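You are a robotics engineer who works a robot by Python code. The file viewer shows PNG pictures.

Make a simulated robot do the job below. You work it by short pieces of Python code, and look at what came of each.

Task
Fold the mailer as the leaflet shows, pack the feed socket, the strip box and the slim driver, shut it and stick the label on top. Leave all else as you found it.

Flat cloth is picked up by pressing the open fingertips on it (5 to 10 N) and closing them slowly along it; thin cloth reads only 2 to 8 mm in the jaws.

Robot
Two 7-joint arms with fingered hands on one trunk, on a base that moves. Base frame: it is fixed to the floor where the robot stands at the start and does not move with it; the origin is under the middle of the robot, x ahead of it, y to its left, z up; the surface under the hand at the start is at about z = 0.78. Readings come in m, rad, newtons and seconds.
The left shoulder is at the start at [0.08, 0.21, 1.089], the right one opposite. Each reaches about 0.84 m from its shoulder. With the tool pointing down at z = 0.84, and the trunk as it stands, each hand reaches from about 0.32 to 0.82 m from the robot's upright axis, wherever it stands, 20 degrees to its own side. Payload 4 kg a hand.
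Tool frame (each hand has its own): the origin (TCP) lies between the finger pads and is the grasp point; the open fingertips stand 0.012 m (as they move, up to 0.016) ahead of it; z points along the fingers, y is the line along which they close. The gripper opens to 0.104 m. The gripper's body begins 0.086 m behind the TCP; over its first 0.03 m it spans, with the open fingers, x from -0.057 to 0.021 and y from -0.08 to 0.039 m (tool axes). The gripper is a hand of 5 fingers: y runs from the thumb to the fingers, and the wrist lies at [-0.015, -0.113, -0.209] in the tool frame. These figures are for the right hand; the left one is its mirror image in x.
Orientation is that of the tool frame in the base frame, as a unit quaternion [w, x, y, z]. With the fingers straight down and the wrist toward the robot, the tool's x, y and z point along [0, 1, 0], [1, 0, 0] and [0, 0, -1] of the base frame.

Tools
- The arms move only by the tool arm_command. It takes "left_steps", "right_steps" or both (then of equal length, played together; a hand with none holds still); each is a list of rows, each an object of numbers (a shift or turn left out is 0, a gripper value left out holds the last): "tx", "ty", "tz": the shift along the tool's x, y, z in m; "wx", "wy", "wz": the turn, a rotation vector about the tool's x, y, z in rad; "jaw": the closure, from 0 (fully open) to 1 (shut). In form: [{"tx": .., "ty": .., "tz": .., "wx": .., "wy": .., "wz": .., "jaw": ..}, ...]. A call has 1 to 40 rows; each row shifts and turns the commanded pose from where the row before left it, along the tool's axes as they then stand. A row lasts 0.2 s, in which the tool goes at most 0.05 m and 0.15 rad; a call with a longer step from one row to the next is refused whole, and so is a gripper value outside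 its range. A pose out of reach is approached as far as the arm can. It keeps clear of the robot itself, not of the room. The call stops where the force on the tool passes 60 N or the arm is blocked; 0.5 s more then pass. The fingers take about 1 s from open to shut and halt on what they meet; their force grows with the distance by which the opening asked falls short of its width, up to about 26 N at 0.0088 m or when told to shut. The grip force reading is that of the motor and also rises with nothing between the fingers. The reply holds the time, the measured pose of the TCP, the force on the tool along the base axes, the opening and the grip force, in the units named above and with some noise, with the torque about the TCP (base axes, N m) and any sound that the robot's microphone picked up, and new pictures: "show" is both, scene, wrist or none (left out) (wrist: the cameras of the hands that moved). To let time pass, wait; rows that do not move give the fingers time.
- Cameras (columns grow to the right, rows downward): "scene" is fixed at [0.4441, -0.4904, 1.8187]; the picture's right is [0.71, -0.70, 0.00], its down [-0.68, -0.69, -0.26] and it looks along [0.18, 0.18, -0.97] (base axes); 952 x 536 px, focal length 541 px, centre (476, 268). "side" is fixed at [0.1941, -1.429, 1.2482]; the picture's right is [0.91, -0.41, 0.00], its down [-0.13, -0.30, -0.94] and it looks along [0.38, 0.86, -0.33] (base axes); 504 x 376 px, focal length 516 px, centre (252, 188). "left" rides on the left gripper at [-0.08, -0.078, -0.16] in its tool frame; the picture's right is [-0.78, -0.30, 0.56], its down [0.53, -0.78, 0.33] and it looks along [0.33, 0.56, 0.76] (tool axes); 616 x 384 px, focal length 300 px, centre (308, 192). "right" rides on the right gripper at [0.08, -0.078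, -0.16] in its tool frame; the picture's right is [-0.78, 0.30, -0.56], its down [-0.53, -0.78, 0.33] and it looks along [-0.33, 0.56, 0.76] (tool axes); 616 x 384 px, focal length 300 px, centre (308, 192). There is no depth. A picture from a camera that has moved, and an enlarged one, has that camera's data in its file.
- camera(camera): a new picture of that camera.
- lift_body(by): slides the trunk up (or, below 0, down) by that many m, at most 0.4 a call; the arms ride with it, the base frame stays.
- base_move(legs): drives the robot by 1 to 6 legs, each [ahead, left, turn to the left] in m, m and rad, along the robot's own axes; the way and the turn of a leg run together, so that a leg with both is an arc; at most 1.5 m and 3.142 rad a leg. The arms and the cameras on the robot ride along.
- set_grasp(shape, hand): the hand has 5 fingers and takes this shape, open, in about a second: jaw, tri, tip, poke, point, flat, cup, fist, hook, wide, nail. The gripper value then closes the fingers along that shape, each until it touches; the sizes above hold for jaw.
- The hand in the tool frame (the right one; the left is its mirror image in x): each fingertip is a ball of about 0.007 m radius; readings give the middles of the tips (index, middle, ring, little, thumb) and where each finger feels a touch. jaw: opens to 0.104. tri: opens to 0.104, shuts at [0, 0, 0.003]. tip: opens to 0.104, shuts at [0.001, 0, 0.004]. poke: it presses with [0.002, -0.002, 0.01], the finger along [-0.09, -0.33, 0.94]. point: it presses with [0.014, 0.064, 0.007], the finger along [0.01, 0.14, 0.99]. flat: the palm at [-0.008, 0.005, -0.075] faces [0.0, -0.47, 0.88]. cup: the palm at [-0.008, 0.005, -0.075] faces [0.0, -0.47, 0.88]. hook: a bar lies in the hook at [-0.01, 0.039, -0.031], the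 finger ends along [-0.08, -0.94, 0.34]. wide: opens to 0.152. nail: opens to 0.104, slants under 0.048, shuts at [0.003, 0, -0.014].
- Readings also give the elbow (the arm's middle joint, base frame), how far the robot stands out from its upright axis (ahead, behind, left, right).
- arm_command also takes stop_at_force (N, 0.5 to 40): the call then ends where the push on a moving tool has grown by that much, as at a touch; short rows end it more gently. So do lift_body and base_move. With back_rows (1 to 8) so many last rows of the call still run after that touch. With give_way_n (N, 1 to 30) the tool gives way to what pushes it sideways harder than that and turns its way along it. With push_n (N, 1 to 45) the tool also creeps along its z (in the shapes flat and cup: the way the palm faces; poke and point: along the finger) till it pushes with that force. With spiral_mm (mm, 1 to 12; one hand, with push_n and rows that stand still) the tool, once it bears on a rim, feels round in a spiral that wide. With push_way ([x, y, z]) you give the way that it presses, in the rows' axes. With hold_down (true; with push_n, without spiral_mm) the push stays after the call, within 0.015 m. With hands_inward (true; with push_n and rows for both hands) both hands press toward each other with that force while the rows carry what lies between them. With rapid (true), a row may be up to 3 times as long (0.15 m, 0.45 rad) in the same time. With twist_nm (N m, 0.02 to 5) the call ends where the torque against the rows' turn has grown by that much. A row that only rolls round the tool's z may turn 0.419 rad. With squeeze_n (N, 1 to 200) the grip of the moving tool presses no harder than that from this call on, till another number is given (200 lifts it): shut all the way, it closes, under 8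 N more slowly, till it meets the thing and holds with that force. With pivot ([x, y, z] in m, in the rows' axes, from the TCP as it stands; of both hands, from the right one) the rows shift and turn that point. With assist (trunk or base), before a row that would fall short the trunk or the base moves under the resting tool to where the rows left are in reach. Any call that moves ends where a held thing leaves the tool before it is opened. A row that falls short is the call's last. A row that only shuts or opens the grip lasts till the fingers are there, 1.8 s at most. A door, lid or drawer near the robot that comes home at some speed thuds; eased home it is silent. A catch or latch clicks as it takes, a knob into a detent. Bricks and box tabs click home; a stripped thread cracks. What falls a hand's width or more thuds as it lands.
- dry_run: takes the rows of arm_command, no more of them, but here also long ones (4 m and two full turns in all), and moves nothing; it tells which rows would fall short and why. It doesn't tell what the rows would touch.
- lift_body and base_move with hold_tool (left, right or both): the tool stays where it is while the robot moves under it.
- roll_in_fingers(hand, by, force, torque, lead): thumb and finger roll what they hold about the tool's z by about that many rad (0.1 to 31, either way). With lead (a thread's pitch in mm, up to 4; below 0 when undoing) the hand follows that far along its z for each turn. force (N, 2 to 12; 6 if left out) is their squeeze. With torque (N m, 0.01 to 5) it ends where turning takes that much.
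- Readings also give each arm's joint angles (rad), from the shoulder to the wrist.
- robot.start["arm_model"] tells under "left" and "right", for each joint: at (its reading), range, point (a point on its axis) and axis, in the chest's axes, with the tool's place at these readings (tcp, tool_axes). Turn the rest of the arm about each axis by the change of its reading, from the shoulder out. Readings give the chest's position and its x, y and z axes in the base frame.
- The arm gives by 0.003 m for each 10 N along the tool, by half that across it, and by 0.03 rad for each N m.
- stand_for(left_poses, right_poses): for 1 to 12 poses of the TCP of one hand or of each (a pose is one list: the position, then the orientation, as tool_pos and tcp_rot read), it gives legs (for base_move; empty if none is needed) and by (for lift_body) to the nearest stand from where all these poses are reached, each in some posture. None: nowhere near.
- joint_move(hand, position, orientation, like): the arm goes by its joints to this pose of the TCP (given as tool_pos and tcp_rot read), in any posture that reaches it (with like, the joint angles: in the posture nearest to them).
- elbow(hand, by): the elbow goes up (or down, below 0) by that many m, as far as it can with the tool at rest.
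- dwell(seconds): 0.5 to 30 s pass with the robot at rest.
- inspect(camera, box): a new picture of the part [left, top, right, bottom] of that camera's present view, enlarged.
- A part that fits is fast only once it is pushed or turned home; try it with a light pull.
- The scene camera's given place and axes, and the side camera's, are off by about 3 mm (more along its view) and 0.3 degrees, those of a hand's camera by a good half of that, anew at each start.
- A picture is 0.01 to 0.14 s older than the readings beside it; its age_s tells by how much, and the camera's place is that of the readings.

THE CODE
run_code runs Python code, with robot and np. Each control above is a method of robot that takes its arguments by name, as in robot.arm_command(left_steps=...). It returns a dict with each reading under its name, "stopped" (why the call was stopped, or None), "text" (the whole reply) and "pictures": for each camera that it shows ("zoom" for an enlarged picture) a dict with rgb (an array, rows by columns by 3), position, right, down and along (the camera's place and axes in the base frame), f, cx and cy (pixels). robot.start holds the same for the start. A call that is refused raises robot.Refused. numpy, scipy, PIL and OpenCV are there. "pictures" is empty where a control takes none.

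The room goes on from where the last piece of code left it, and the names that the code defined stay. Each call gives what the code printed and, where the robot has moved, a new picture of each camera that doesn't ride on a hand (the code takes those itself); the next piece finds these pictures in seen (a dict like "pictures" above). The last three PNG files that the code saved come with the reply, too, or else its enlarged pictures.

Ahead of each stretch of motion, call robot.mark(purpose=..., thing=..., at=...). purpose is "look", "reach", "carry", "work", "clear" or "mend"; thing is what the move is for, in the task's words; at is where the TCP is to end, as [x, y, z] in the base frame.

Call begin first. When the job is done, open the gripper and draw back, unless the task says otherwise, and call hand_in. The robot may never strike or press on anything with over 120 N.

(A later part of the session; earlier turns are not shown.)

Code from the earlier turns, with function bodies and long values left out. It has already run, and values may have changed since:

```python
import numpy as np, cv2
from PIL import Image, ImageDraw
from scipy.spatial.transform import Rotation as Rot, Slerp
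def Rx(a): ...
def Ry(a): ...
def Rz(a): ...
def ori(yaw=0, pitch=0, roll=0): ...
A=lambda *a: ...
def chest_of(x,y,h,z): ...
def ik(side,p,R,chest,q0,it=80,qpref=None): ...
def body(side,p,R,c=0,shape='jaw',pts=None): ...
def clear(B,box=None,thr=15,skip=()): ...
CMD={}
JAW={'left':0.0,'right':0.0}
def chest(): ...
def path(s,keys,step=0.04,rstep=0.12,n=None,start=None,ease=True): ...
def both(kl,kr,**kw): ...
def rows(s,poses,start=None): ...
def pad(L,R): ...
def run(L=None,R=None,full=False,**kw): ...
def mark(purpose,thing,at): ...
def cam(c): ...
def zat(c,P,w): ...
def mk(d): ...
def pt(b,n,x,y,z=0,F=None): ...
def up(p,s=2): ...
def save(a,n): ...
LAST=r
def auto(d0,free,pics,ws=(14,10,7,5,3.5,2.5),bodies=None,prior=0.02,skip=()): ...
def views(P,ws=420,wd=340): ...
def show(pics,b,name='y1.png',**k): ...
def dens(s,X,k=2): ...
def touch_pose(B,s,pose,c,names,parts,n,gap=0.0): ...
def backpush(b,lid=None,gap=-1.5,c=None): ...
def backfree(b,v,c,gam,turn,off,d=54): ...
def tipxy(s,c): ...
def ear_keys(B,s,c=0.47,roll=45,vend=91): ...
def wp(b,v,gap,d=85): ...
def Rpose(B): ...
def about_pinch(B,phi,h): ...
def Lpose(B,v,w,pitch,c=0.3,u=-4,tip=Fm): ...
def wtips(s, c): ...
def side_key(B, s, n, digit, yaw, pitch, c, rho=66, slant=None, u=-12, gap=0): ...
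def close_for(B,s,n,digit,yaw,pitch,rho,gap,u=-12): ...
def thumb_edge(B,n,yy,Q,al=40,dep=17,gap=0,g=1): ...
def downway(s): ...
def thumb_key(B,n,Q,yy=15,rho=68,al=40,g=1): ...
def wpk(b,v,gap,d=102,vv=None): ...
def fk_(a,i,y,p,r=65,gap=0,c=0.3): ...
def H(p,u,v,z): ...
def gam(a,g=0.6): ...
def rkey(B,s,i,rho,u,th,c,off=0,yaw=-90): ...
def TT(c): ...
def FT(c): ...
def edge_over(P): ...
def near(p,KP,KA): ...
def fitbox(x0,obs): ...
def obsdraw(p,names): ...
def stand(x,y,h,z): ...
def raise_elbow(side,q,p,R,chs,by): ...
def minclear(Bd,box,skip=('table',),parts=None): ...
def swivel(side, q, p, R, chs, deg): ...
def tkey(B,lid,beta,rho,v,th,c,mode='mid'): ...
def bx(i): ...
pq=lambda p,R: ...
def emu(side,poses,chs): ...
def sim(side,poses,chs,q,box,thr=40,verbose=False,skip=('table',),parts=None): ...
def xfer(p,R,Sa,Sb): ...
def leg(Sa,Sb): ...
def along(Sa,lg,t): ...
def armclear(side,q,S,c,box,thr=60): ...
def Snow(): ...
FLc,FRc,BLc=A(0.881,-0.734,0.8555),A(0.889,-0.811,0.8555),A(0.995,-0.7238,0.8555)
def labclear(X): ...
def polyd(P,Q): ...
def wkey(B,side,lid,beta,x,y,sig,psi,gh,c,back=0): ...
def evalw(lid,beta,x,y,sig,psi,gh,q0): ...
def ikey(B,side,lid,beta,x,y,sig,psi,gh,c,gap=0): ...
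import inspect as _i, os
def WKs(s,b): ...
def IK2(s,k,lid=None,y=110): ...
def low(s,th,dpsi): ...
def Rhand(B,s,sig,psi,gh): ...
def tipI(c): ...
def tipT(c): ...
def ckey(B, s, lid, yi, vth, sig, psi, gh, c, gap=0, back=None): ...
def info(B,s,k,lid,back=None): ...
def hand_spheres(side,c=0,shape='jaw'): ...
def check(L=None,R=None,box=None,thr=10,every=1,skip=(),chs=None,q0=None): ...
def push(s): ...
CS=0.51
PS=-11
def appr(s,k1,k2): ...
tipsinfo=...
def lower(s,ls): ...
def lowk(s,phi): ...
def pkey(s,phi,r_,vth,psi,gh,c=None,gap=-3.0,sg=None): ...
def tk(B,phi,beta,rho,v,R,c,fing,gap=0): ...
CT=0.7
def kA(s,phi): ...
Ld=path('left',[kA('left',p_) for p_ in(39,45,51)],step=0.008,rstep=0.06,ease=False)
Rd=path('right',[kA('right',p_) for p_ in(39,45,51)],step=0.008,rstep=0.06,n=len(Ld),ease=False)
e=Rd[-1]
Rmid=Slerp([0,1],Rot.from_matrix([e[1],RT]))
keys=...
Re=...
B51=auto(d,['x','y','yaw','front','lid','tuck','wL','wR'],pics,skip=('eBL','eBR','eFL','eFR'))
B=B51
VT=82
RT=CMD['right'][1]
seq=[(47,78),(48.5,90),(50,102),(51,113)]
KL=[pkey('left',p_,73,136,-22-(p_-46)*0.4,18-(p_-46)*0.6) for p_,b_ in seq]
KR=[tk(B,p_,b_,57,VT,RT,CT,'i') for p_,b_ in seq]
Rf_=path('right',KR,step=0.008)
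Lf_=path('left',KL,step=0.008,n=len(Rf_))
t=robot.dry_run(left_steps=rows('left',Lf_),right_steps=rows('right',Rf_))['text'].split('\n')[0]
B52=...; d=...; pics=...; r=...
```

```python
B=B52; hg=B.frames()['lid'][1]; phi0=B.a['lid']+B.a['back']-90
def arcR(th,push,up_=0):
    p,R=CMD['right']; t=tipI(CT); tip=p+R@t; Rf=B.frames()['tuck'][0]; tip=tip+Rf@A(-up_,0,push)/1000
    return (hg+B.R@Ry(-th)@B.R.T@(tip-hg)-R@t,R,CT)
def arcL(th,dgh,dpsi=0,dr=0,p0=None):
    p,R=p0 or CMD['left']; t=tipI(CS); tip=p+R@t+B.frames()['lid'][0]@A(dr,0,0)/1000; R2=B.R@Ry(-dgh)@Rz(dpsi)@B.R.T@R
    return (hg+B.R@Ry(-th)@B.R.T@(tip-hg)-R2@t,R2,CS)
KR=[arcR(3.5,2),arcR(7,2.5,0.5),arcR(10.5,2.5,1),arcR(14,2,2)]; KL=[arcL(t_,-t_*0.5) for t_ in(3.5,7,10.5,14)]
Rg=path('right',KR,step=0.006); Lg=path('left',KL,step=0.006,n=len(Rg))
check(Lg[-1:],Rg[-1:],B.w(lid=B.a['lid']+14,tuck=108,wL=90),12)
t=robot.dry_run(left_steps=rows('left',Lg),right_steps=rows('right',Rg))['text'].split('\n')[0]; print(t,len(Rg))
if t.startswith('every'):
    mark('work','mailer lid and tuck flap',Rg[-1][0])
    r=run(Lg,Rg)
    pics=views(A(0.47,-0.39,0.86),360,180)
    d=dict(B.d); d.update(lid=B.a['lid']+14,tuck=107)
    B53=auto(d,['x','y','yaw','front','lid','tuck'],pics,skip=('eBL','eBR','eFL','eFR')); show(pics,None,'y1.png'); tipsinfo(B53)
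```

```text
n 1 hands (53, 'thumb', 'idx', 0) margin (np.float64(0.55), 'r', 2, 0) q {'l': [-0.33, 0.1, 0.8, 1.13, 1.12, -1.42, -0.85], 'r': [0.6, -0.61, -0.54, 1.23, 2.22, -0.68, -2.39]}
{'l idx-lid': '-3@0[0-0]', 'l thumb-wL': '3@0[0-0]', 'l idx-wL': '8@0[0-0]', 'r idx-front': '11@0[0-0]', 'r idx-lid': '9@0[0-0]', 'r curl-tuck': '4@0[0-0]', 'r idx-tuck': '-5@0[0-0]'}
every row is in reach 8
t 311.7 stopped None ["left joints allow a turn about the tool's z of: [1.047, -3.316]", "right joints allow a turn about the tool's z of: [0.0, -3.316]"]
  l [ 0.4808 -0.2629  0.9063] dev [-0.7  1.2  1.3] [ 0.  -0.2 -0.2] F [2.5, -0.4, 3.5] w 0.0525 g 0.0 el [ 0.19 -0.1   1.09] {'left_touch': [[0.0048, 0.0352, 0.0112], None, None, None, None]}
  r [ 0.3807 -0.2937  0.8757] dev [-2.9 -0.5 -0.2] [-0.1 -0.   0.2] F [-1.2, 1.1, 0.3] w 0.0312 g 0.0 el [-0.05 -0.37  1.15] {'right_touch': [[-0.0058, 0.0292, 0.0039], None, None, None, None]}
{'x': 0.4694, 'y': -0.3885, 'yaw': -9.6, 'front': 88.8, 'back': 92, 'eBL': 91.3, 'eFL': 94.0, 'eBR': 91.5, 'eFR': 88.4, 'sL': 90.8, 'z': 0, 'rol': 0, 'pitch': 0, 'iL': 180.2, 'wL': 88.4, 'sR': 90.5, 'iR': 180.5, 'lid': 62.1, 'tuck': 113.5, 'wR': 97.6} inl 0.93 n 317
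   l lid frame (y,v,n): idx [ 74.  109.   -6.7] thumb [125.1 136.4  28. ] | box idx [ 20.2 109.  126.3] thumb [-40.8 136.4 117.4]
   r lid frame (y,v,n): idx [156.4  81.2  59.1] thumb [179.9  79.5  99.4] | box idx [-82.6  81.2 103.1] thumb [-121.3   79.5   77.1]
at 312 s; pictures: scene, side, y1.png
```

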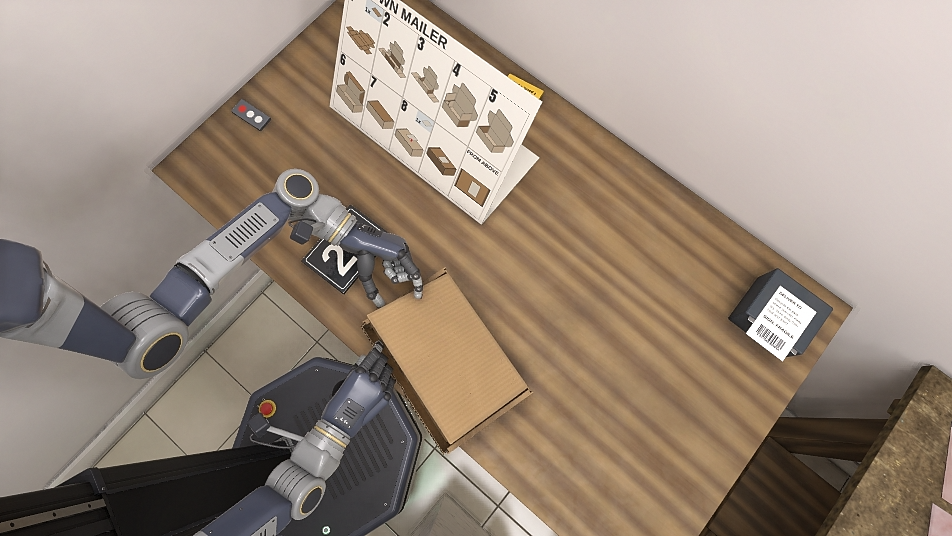

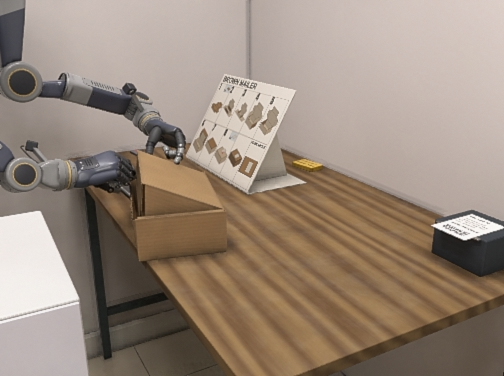

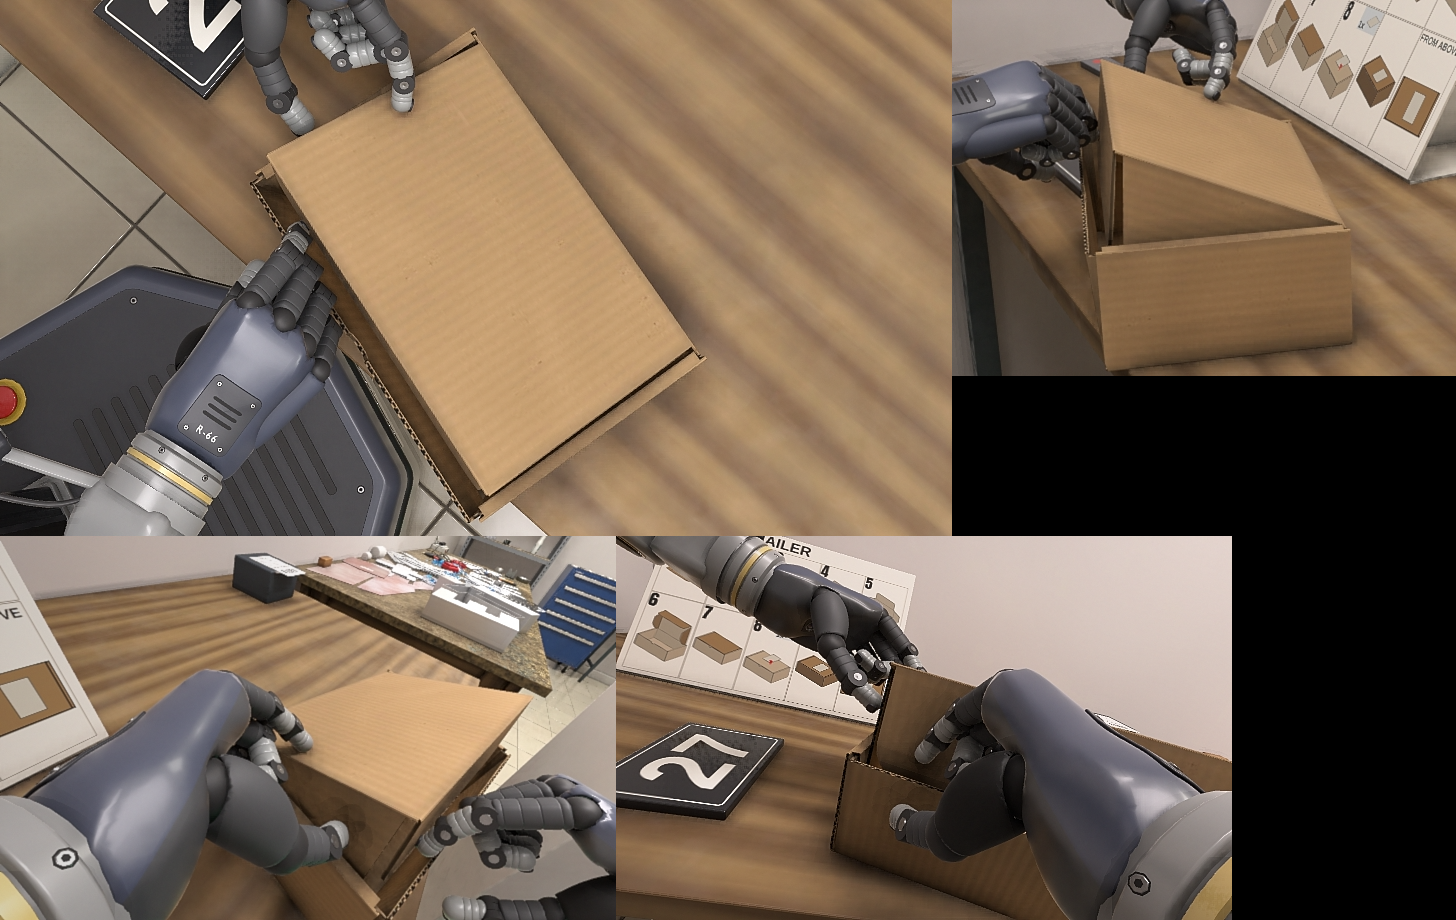

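```python
B=B53
z=[zat('scene',B.W(-85,-60,88),160),zat('side',B.W(-80,-60,88),84),zat('left',B.W(-85,90,88),150),zat('right',B.W(-85,100,88),150)]
show([dict(p,rgb=gam(p['rgb'],0.7)) for p in z],None,'y1.png')
print('tuck tip',B.L(pt(B,'tuck',82,0,-2.5)).round(1),'front top',B.L(pt(B,'front',87,0)).round(1))
print('L cmd',info(B,'left',(*CMD['left'],JAW['left']),B.a['lid']),((CMD['left'][0]+CMD['left'][1]@tipI(CS)-B.frames()['lid'][1])@B.frames()['lid'][0]*1000).round(1))
def kC(phi):
    f=(phi-64)/26; return pkey('left',phi,74,135.5,-24,8-17*f,sg=33+12*f,gap=-5)
for p_ in(69,76,83,90): print(p_,info(B,'left',kC(p_),p_-2),clear(body('left',*kC(p_),'tip'),B.w(lid=p_-2,wL=90,wR=90,tuck=95),8))
```

```text
tuck tip [-74.   -0.   79.9] front top [-88.8   0.   87. ]
L cmd thumb x28 y124 v136 h28 idx y74 v108 [ 73.8 108.5  -4.6]
69 thumb x21 y128 v135 h25 idx y74 v108 {'idx-lid': -5, 'thumb-wL': 3, 'idx-wL': 7}
76 thumb x10 y132 v135 h22 idx y74 v108 {'idx-lid': -6, 'thumb-wL': 3, 'idx-wL': 7}
83 thumb x-2 y134 v135 h18 idx y74 v108 {'thumb-lid': 4, 'idx-lid': -5, 'thumb-wL': 3, 'idx-wL': 7, 'thumb-pL': 8}
90 thumb x-15 y133 v135 h14 idx y74 v108 {'idx-lid': -5, 'idx-wL': 7, 'thumb-sL': 4, 'thumb-pL': 4, 'idx-pL': 7, 'idx-iL': 7}
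at 312 s; pictures: y1.png
```

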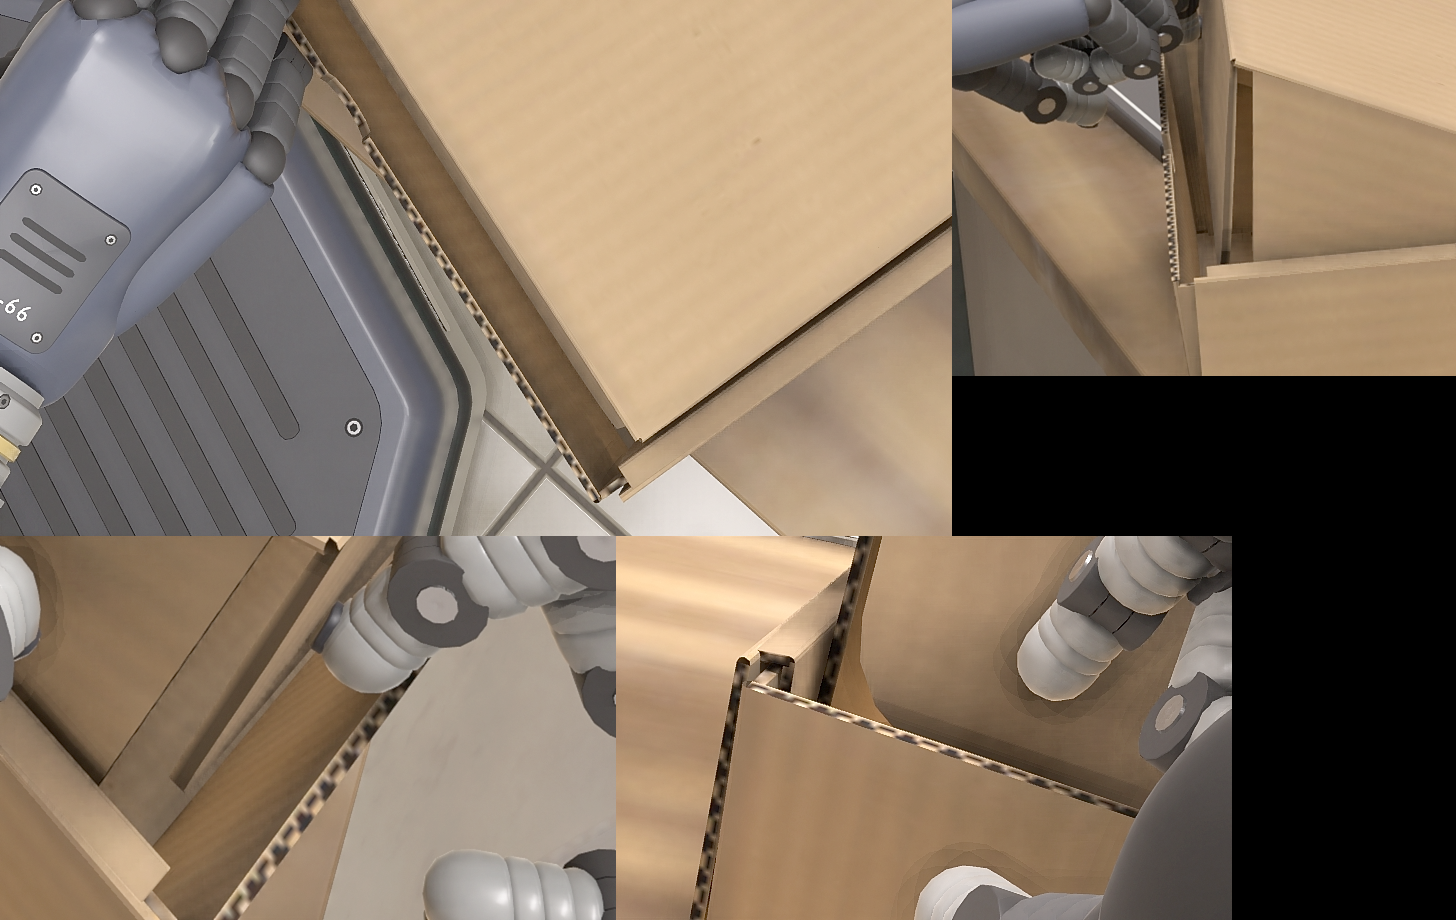

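```python
def kC(phi):
    f=(phi-64)/26; return pkey('left',phi,74,136,-24,8-20*f,sg=33+12*f,gap=-5)
Lh=path('left',[kC(p_) for p_ in(69,76,83,88)],step=0.006,rstep=0.06,n=8)
p,R=CMD['right']; RP=B.R@ori(12,18,8)
k0=(p+B.R@A(-0.005,0,0),R,CT)
Rs=Slerp([0,1],Rot.from_matrix([R,RP]))
Rh=path('right',[k0],n=2,ease=False)
Rh+=path('right',[(p+B.R@A(-0.020,-0.012,0.018),Rs(0.1).as_matrix(),0.8),(B.W(-100,15,140),Rs(0.5).as_matrix(),0.95),(B.W(-62,-45,128),RP,0.97),(B.W(-55,-50,112),RP,0.97)],step=0.025,start=Rh[-1])
Lh,Rh=pad(Lh,Rh)
phis=[np.interp(i,[0,7],[66,88]) for i in range(len(Rh))]
check(Lh,Rh,lambda i:B.w(lid=np.interp(i,[-1,8],[62,86]),wL=90,wR=90,tuck=np.interp(i,[0,3,8],[112,104,93])),10)
t=robot.dry_run(left_steps=rows('left',Lh),right_steps=rows('right',Rh))['text'].split('\n')[0]; print(t,len(Rh))
```

```text
n 11 hands (53, 'thumb', 'idx', 0) margin (np.float64(0.29), 'r', 5, 9) q {'l': [-0.34, 0.13, 0.74, 1.18, 0.84, -1.41, -0.56], 'r': [-1.17, -0.5, 0.4, 1.69, 2.54, 0.41, -2.01]}
{'l idx-lid': '-9@7[0-10]', 'l thumb-wL': '3@0[0-10]', 'l idx-wL': '5@4[0-10]', 'r idx-front': '9@1[0-1]', 'r idx-lid': '6@1[0-10]', 'r curl-tuck': '9@0[0-1]', 'r idx-tuck': '0@0[0-1]', 'l thumb-lid': '5@5[3-10]', 'l thumb-sL': '9@7[6-10]', 'l thumb-pL': '8@7[6-10]', 'l idx-pL': '8@7[6-10]', 'l idx-iL': '7@7[6-10]', 'r thumb-lid': '3@10[10-10]'}
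every row is in reach 11
at 312 s; pictures: scene, side
```

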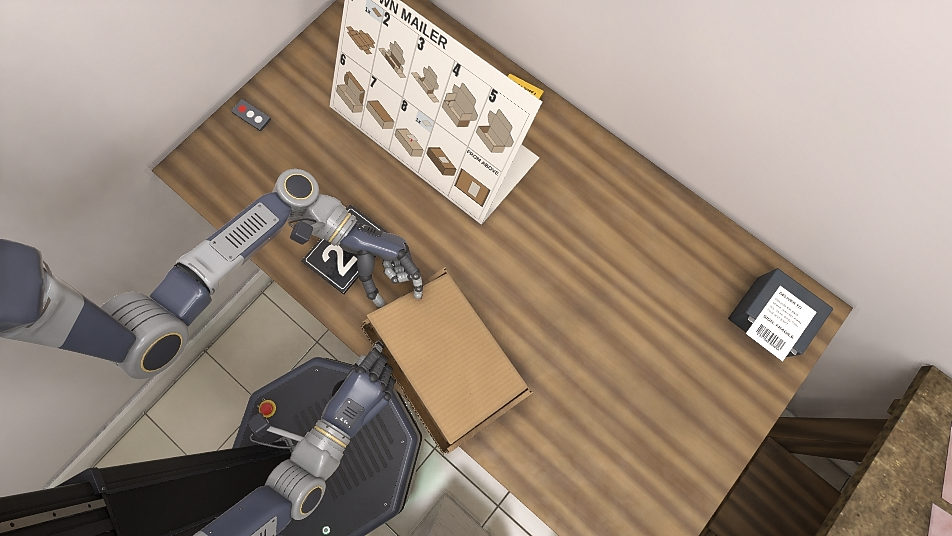

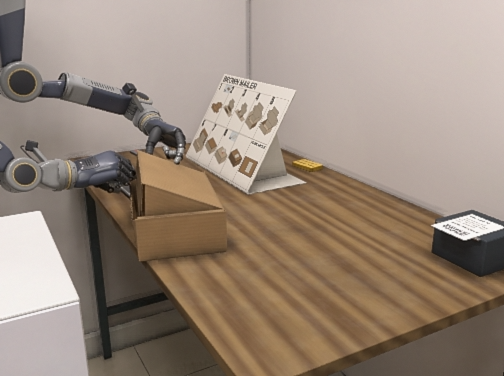

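```python
RP=B.R@ori(16,35,22); Rs=Slerp([0,1],Rot.from_matrix([R,RP]))
Lh=path('left',[kC(p_) for p_ in(69,76,83,88)],step=0.006,rstep=0.06,n=8)
Rh=path('right',[k0],n=2,ease=False)
Rh+=path('right',[(p+B.R@A(-0.019,-0.010,0.018),Rs(0.1).as_matrix(),0.8),(B.W(-98,25,138),Rs(0.5).as_matrix(),0.95),(B.W(-58,-24,130),RP,0.97),(B.W(-48,-30,118),RP,0.97)],step=0.022,start=Rh[-1])
Lh,Rh=pad(Lh,Rh)
check(Lh,Rh,lambda i:B.w(lid=np.interp(i,[-1,7],[62,85]),wL=90,wR=90,tuck=np.interp(i,[0,3,8],[112,104,93])),8)
q=sim('right',Rh,chest(),np.array(LAST['right_joint angles']),None,verbose=True)
t=robot.dry_run(left_steps=rows('left',Lh),right_steps=rows('right',Rh))['text'].split('\n')[0]; print(t,len(Rh))
```

```text
n 11 hands (53, 'thumb', 'idx', 0) margin (np.float64(0.46), 'r', 2, 3) q {'l': [-0.34, 0.13, 0.74, 1.18, 0.84, -1.41, -0.56], 'r': [0.21, -0.46, -0.21, 1.48, 1.91, -0.48, -1.8]}
{'l idx-lid': '-8@5[0-10]', 'l thumb-wL': '3@0[0-6]', 'l idx-wL': '5@5[0-10]', 'r idx-tuck': '0@0[0-1]', 'r idx-lid': '5@1[1-1]', 'l thumb-lid': '5@5[4-6]', 'l thumb-pL': '8@7[7-10]', 'l idx-pL': '8@7[7-10]', 'l idx-iL': '7@7[7-10]', 'r thumb-lid': '5@10[10-10]'}
0 [ 0.57 -0.6  -0.54  1.23  2.26 -0.67 -2.41] el [-0.08 -0.12 -0.24] wr [ 0.13 -0.08 -0.44]
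1 [ 0.57 -0.61 -0.53  1.23  2.24 -0.68 -2.41] el [-0.08 -0.12 -0.24] wr [ 0.13 -0.08 -0.44]
2 [ 0.54 -0.66 -0.48  1.3   2.2  -0.68 -2.37] el [-0.1  -0.12 -0.23] wr [ 0.12 -0.09 -0.43]
3 [ 0.5  -0.69 -0.45  1.38  2.16 -0.65 -2.32] el [-0.11 -0.12 -0.22] wr [ 0.12 -0.09 -0.42]
4 [ 0.45 -0.69 -0.42  1.46  2.12 -0.6  -2.23] el [-0.11 -0.13 -0.22] wr [ 0.12 -0.11 -0.4 ]
5 [ 0.38 -0.67 -0.38  1.52  2.07 -0.55 -2.12] el [-0.11 -0.14 -0.22] wr [ 0.14 -0.12 -0.39]
6 [ 0.32 -0.64 -0.33  1.55  2.02 -0.51 -2.02] el [-0.11 -0.15 -0.23] wr [ 0.15 -0.14 -0.39]
7 [ 0.27 -0.59 -0.28  1.56  1.97 -0.48 -1.92] el [-0.1  -0.17 -0.24] wr [ 0.16 -0.15 -0.39]
8 [ 0.22 -0.54 -0.24  1.55  1.93 -0.46 -1.83] el [-0.09 -0.18 -0.25] wr [ 0.18 -0.16 -0.38]
9 [ 0.19 -0.5  -0.21  1.53  1.89 -0.45 -1.78] el [-0.08 -0.18 -0.25] wr [ 0.19 -0.17 -0.39]
10 [ 0.21 -0.46 -0.21  1.48  1.91 -0.48 -1.8 ] el [-0.07 -0.18 -0.26] wr [ 0.2  -0.18 -0.4 ]
  n 11 err 0.0001 margin 0.46 (4, 2) q [ 0.21 -0.46 -0.21  1.48  1.91 -0.48 -1.8 ] el [-0.05 -0.43  1.13] []
every row is in reach 11
at 312 s; pictures: scene, side
```

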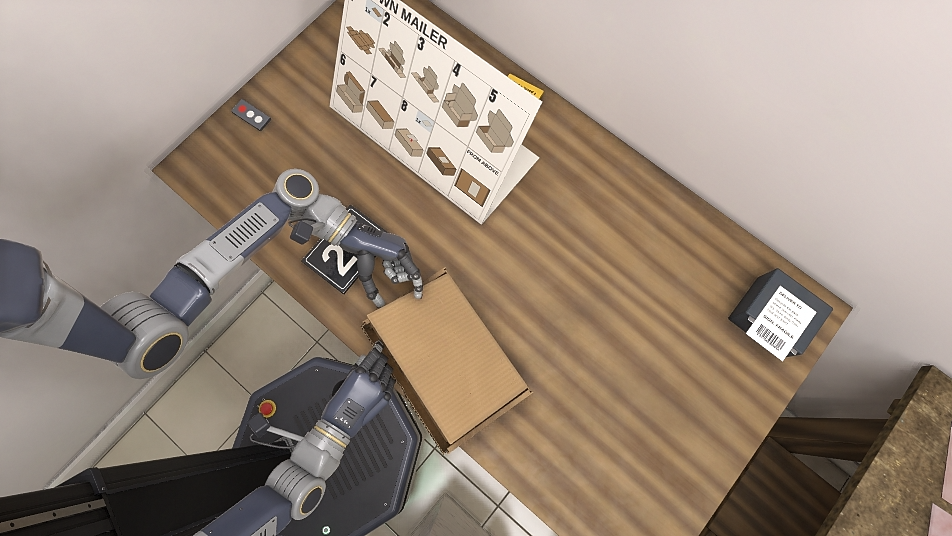

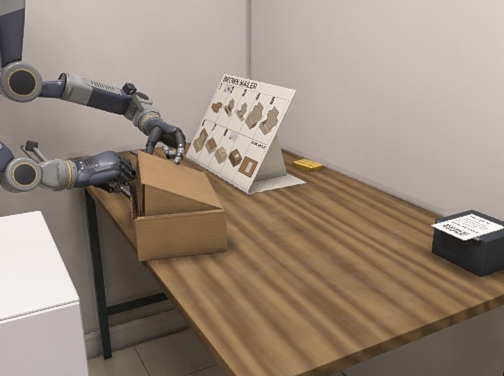

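```python
mark('work','mailer lid',Lh[-1][0])
r=run(Lh,Rh)
pics=views(A(0.47,-0.39,0.85),360,180)
d=dict(B.d); d.update(lid=83,tuck=95)
B54=auto(d,['x','y','yaw','front','lid'],pics,skip=('eBL','eBR','eFL','eFR')); show(pics,None,'y1.png'); tipsinfo(B54)
```

```text
t 314.4 stopped None ["left joints allow a turn about the tool's z of: [1.047, -2.793]", "right joints allow a turn about the tool's z of: [0.698, -2.618]"]
  l [ 0.4729 -0.2618  0.8853] dev [-0.1  1.2 -0.1] [-0.2 -0.1  0.3] F [-0.2, 1.4, 3.6] w 0.0496 g 0.1 el [ 0.19 -0.11  1.09] {'left_touch': [[0.0049, 0.0331, 0.0108], None, None, None, None]}
  r [ 0.4138 -0.4106  0.8998] dev [-3.3 -0.5 -0.7] [ 0.  -0.1  0.1] F [0.2, 0.5, -0.9] w 0.0069 g 9.5 el [-0.06 -0.46  1.13] {}
{'x': 0.4649, 'y': -0.3882, 'yaw': -8.1, 'front': 92.5, 'back': 92, 'eBL': 91.3, 'eFL': 94.0, 'eBR': 91.5, 'eFR': 88.4, 'sL': 90.8, 'z': 0, 'rol': 0, 'pitch': 0, 'iL': 180.2, 'wL': 88.4, 'sR': 90.5, 'iR': 180.5, 'lid': 84.4, 'tuck': 95, 'wR': 97.6} inl 0.91 n 169
   l lid frame (y,v,n): idx [ 68.1 110.8  -2.8] thumb [125.9 138.  -10.1] | box idx [ 16.1 110.8  95.1] thumb [-41.1 138.  106. ]
   r lid frame (y,v,n): idx [128.4 -26.7 -23.2] thumb [137.3 -29.7 -17.3] | box idx [-42.7 -26.7 119.2] thumb [-52.  -29.7 113.8]
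at 314 s; pictures: scene, side, y1.png
```

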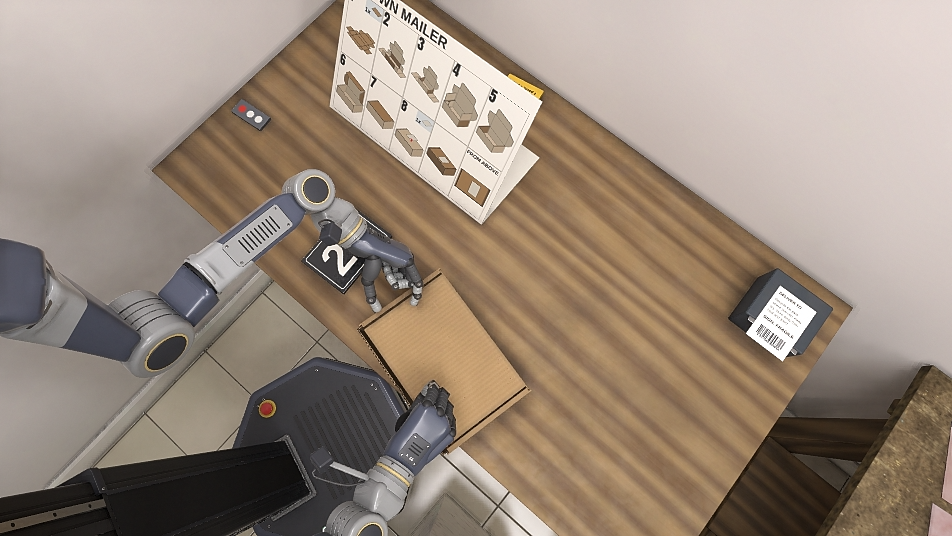

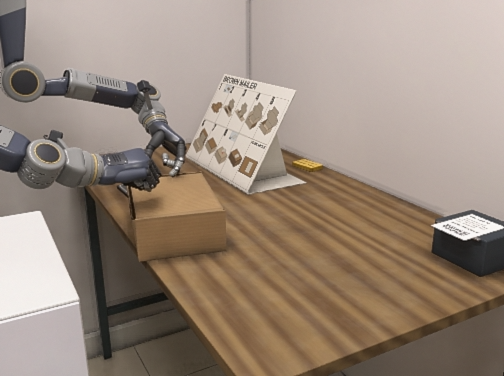

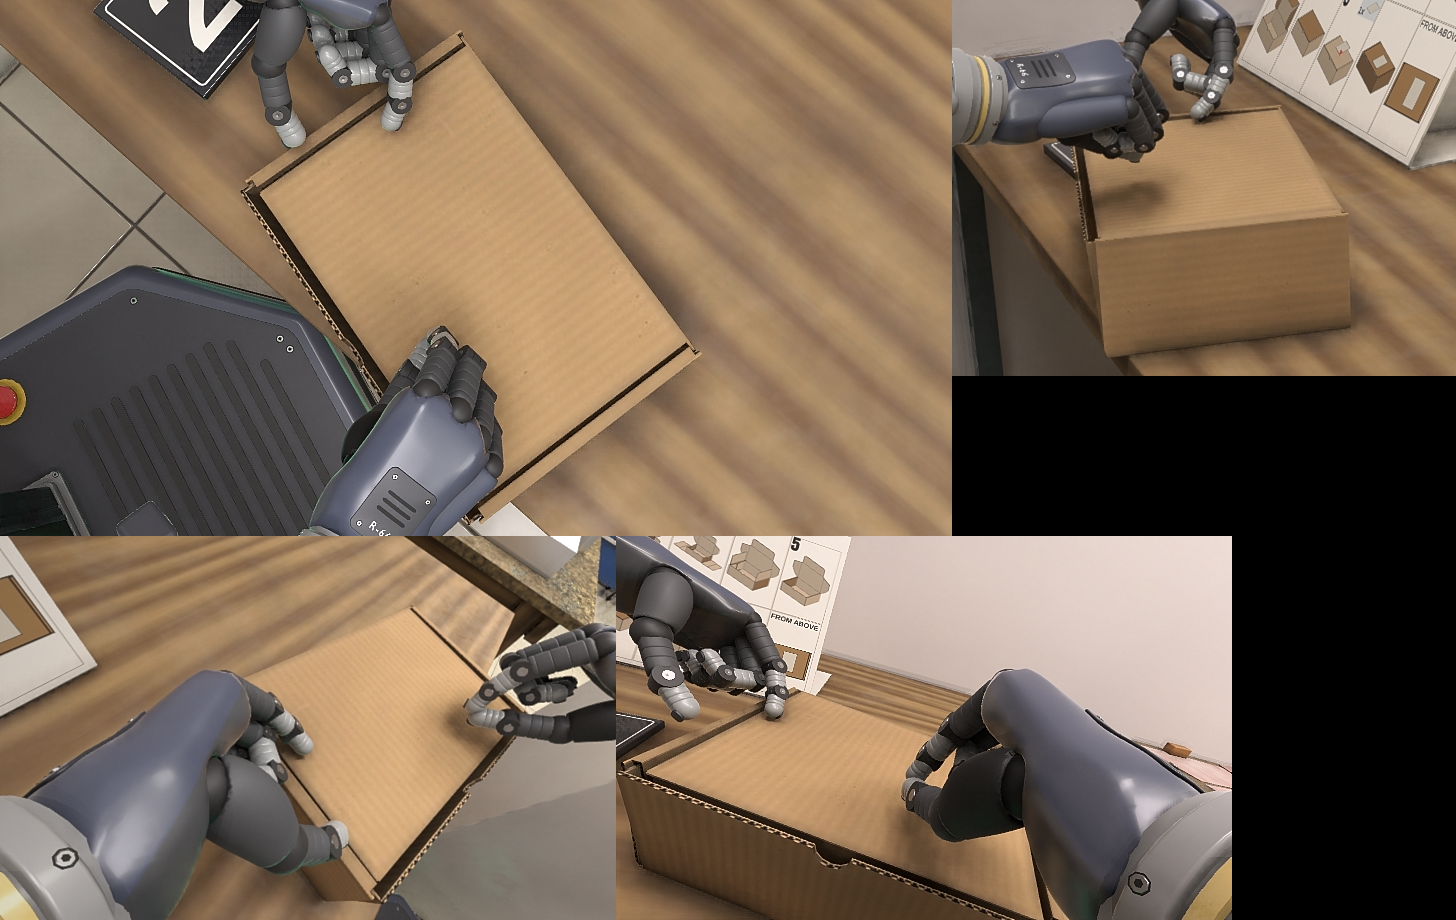

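```python
z=[zat('scene',B54.W(-85,128,88),80),zat('scene',B54.W(85,128,88),80),zat('scene',B54.W(85,-128,88),80),zat('side',B54.W(-70,-125,60),84)]
a=np.hstack([np.asarray(Image.fromarray(gam(p['rgb'],0.8).astype(np.uint8)).resize((635,357))) for p in z[:3]])
b=up(gam(z[3]['rgb'],0.7),2); b=np.pad(b,((0,0),(0,a.shape[1]-b.shape[1]),(0,0)))
save(np.vstack([a,b]),'y1.png'); zc=z
```

```text
at 314 s; pictures: y1.png
```

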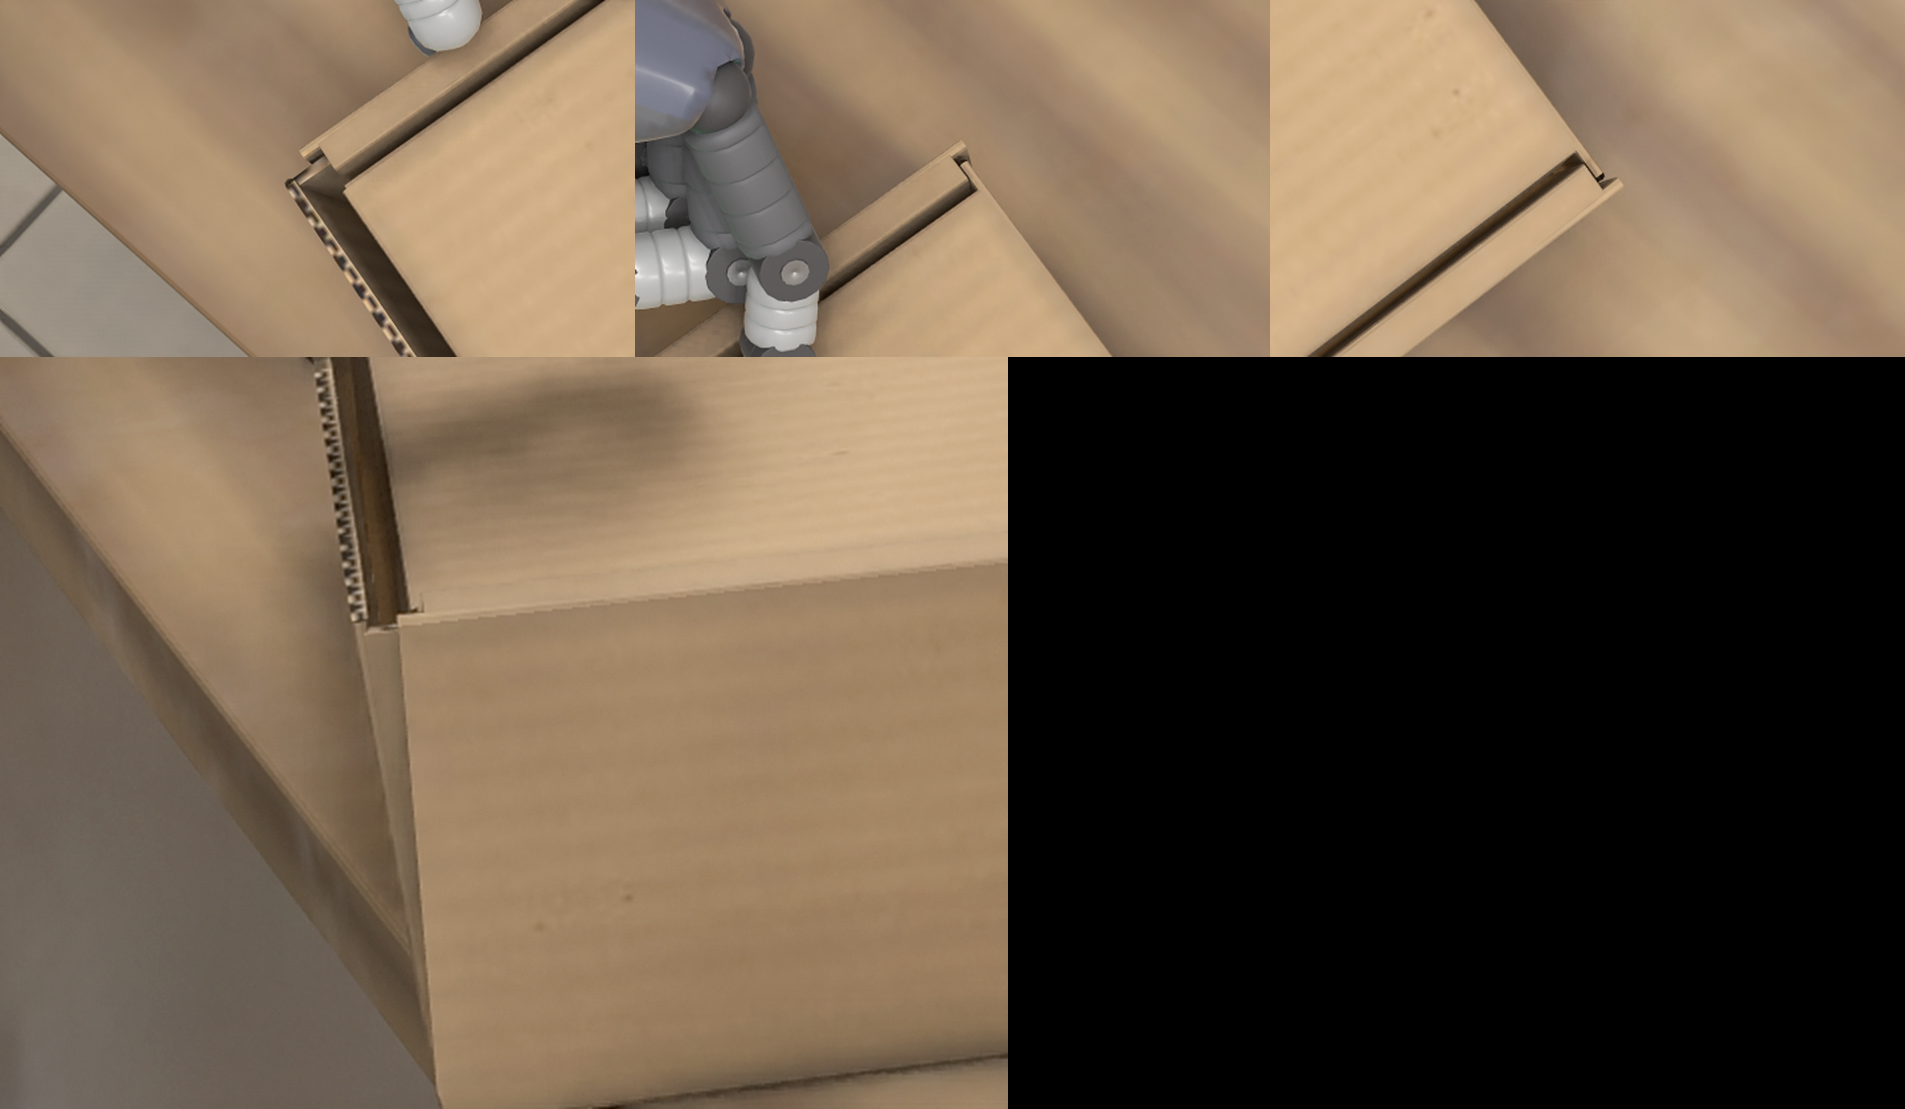

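```python
def Hz(p,u,v,z,s=635/952): return H(p,u/s,v/s,z)
cFL=Hz(zc[0],301,151,0.8735); cBL=Hz(zc[1],963-635,142,0.8735); cBR=Hz(zc[2],1623-1270,184,0.8735)
print(cFL,cBL,cBR,np.linalg.norm(cBL-cFL),np.linalg.norm(cBL-cBR))
yawb=np.degrees(np.arctan2(*(cBL-cBR)[:2][[0,1]]))*-1; cen=(cFL+cBR)/2; print('yaw',yawb,np.degrees(np.arctan2((cBL-cFL)[1],(cBL-cFL)[0])),'centre',cen)
d=dict(B54.d); d.update(x=cen[0],y=cen[1],yaw=yawb,front=86.5,back=90,lid=90,tuck=87,wL=90,wR=90); B=BC=mk(d)
sc=cam('scene')
for nm,uv,zz in[('col foot front',(313,495),0.29),('col foot front2',(286,437),0.29),('base front',(415,430),0.25),('base fl',(330,358),0.25)]:
    P=H(sc,*uv,zz); print(nm,P.round(3),(Rz(14.3)@(P-A(0.0611,-0.268,0))).round(3))
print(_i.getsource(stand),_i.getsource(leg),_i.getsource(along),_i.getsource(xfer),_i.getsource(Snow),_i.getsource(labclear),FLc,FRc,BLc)
```

```text
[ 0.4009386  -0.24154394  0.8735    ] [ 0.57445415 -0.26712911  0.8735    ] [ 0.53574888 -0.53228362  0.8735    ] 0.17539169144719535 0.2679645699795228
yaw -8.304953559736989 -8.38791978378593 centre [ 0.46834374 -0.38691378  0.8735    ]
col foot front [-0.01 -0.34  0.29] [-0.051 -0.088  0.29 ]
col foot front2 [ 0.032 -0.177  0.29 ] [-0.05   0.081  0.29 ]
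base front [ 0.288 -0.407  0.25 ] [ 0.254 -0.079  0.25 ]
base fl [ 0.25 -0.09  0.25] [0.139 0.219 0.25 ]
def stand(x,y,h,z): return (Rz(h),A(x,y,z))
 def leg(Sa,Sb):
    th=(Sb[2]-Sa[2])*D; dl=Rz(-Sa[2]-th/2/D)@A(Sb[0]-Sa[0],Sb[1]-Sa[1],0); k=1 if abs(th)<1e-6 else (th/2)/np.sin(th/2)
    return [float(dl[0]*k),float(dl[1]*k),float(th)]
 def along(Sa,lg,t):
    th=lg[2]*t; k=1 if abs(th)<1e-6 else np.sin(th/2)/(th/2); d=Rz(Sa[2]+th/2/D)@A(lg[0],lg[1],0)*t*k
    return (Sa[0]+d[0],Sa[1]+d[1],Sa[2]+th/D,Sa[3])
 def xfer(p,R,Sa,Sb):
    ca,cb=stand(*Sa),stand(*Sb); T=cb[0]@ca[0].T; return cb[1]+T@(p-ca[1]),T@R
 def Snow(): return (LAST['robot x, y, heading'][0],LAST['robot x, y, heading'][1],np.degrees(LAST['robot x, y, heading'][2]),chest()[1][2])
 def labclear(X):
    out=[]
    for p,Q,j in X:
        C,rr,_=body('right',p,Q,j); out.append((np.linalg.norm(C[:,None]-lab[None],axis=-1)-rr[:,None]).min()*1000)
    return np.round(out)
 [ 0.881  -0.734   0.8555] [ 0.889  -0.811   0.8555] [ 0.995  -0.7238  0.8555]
at 314 s; pictures: none, as the robot has not moved
```

```python
RP2=B.R@ori(14,42,22)
for w_ in(66,72,76):
    C,rr,nn=body('right',B.W(-104,-35,w_),RP2,0.97,'tip'); dd=B.dist(C,rr); nn=np.array(nn)
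    print(w_,{k:{n:int(dd[k][nn==n].min()) for n in('idx','thumb','curl')} for k in('front','lid')},int(np.argmin(dd['front'])))
def PU(yaw,pitch=0,roll=0):  # palm up: fingers under, thumb on top; pitch>0 tips down
    return Rz(yaw)@Ry(pitch)@Rx(roll)@np.c_[A(0,-1,0),A(0,0,-1),A(1,0,0)]
labc=(FLc+FRc)/2; dl=Rz(5.2)@A(1,0,0)
rng=np.random.default_rng(0)
for S in[(0.27,-0.26,8,1.39),(0.30,-0.26,5,1.39),(0.33,-0.26,0,1.39),(0.30,-0.26,10,1.39)]:
    ch=chest_of(*S); out=[]
    for q0 in(A(0,0.6,0,0.6,-1.5,0.6,-1.2),A(0,0.6,0,0.6,1.5,-0.6,1.5),A(0,0.6,0,0.6,-1.5,-0.6,-1.2),A(0,0.6,0,0.6,1.5,0.6,1.5)):
        q,e,pts=ik('right',labc+dl*0.007,PU(5.2,0),ch,q0,it=120); out.append((round(e,3),q.round(2).tolist()))
    print(S,'sw %.3f'%np.linalg.norm(pts[5]-pts[1])); [print('   ',o) for o in out]
```

```text
66 {'front': {'idx': -7, 'thumb': 8, 'curl': -1}, 'lid': {'idx': 4, 'thumb': 32, 'curl': 7}} 13
72 {'front': {'idx': -7, 'thumb': 8, 'curl': 2}, 'lid': {'idx': 3, 'thumb': 28, 'curl': 9}} 12
76 {'front': {'idx': -7, 'thumb': 8, 'curl': 5}, 'lid': {'idx': 4, 'thumb': 25, 'curl': 11}} 12
(0.27, -0.26, 8, 1.39) sw 0.599
    (np.float64(0.097), [0.96, 0.87, 0.09, 0.03, -1.73, 0.67, -2.14])
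    (np.float64(0.099), [0.98, 0.87, 0.31, 0.03, 1.17, -0.65, 1.01])
    (np.float64(0.097), [0.94, 0.87, -0.13, 0.03, -1.5, 0.69, -2.14])
    (np.float64(0.096), [0.95, 0.87, -0.04, 0.03, 1.55, -0.68, 1.0])
(0.3, -0.26, 5, 1.39) sw 0.597
    (np.float64(0.0), [0.93, 0.73, -0.0, 0.11, -1.77, 0.71, -1.98])
    (np.float64(0.0), [0.91, 0.73, 0.26, 0.11, 1.13, -0.72, 1.15])
    (np.float64(0.0), [0.94, 0.73, -0.21, 0.11, -1.58, 0.7, -1.98])
    (np.float64(0.0), [0.94, 0.73, -0.15, 0.11, 1.5, -0.7, 1.16])
(0.33, -0.26, 0, 1.39) sw 0.587
    (np.float64(0.0), [0.83, 0.62, 0.06, 0.3, -1.92, 0.74, -1.87])
    (np.float64(0.0), [0.81, 0.62, 0.19, 0.3, 1.13, -0.76, 1.26])
    (np.float64(0.0), [0.9, 0.62, -0.22, 0.3, -1.69, 0.71, -1.86])
    (np.float64(0.0), [0.91, 0.62, -0.29, 0.31, 1.5, -0.7, 1.28])
(0.3, -0.26, 10, 1.39) sw 0.594
    (np.float64(0.0), [1.06, 0.69, 0.01, 0.18, -1.84, 0.75, -1.95])
    (np.float64(0.0), [1.02, 0.69, 0.33, 0.18, 1.03, -0.78, 1.17])
    (np.float64(0.0), [1.09, 0.69, -0.25, 0.18, -1.61, 0.73, -1.95])
    (np.float64(0.0), [1.08, 0.69, -0.14, 0.18, 1.44, -0.74, 1.19])
at 314 s; pictures: none, as the robot has not moved
```

```python
S0=Snow(); S3=(0.345,-0.262,0,S0[3])
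def bodyp(S,x,y,z): return A(S[0],S[1],0)+Rz(S[2])@A(x,y,z)
RP2=B.R@ori(12,43,16); pL,RL=CMD['left']
RLp=Rz(S0[2])@B.R.T@Rhand(B,'left',56,-10,-3); PLp=bodyp(S0,0.365,0.125,1.0)
kl=[(pL+A(-0.002,0.006,0.03),RL,0.6),(PLp,RLp,0.95)]
kr=[(B.W(-98,-32,120),Slerp([0,1],Rot.from_matrix([CMD['right'][1],RP2]))(0.6).as_matrix(),0.97),(B.W(-122,-32,98),RP2,0.97),(B.W(-119,-32,73),RP2,0.97)]
Li,Ri=both(kl,kr,step=0.022)
check(Li,Ri,B,14); check(Li,Ri,None,60,skip=('table',))
t=robot.dry_run(left_steps=rows('left',Li),right_steps=rows('right',Ri))['text'].split('\n')[0]; print(t,len(Ri))
pl3=xfer(PLp,RLp,S0,S3); q,e,pts=ik('left',*pl3,chest_of(*S3),np.array(LAST['left_joint angles'])); print(pl3[0].round(3),clear(body('left',*pl3,0.95,'tip',pts),None,120))
```

```text
n 7 hands (138, 'idx', 'idx', 0) margin (np.float64(0.48), 'r', 2, 4) q {'l': [-0.46, -0.25, 0.61, 1.93, 0.82, -1.27, -0.12], 'r': [0.51, -0.6, -0.2, 1.22, 2.22, -0.89, -2.44]}
{'l idx-lid': '11@0[0-0]', 'r thumb-lid': '13@0[0-1]', 'r idx-front': '8@6[5-6]'}
n 7 hands (138, 'idx', 'idx', 0) margin (np.float64(0.48), 'r', 2, 4) q {'l': [-0.46, -0.25, 0.61, 1.93, 0.82, -1.27, -0.12], 'r': [0.51, -0.6, -0.2, 1.22, 2.22, -0.89, -2.44]}
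{}
every row is in reach 7
[ 0.71  -0.137  1.   ] {'thumb-leaf': 95, 'curl-leaf': 56, 'idx-leaf': 64, 'palm-leaf': 62, 'thumb-leafback': 78, 'curl-leafback': 69, 'idx-leafback': 67, 'palm-leafback': 97}
at 314 s; pictures: scene, side
```

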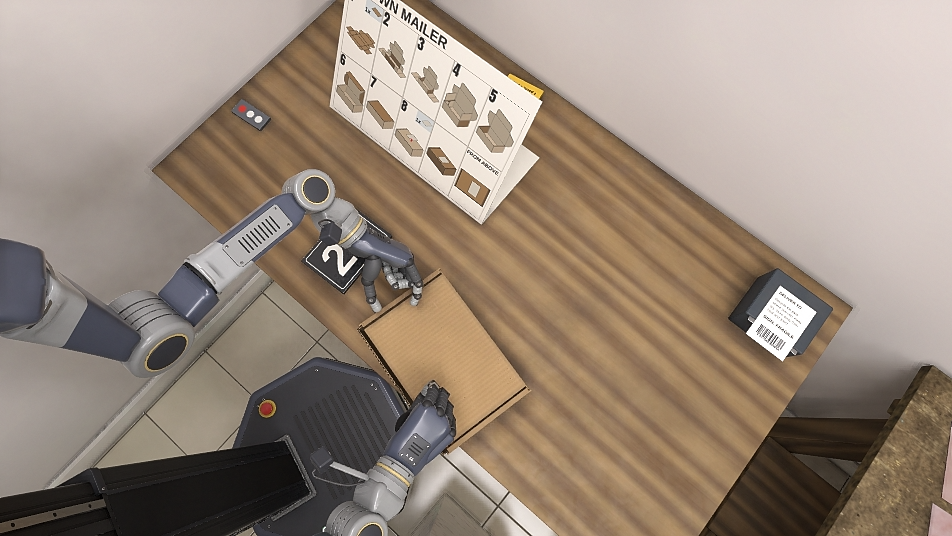

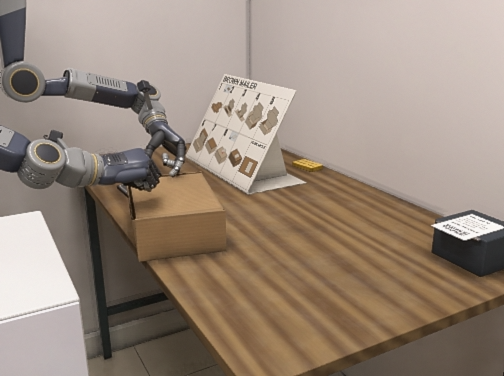

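```python
mark('reach','mailer front wall',Ri[-1][0])
r=run(Li,Ri)
pics=views(A(0.47,-0.39,0.85),360,150); show(pics,None,'y1.png')
```

```text
t 317.0 stopped None ["left joints allow a turn about the tool's z of: [1.222, -1.396]", "right joints allow a turn about the tool's z of: [0.175, -4.538]"]
  l [ 0.4447 -0.2381  0.9997] dev [-0.9 -1.4 -0.3] [ 0.  -0.  -0.1] F [0.3, 0.5, -0.2] w 0.0053 g 0.1 el [ 0.11 -0.02  1.11] {}
  r [ 0.3438 -0.4024  0.8545] dev [-2.2 -1.  -1. ] [-0.  -0.1  0.3] F [0.4, -0.3, 0.5] w 0.0069 g 9.6 el [-0.06 -0.38  1.15] {}
at 317 s; pictures: scene, side, y1.png
```

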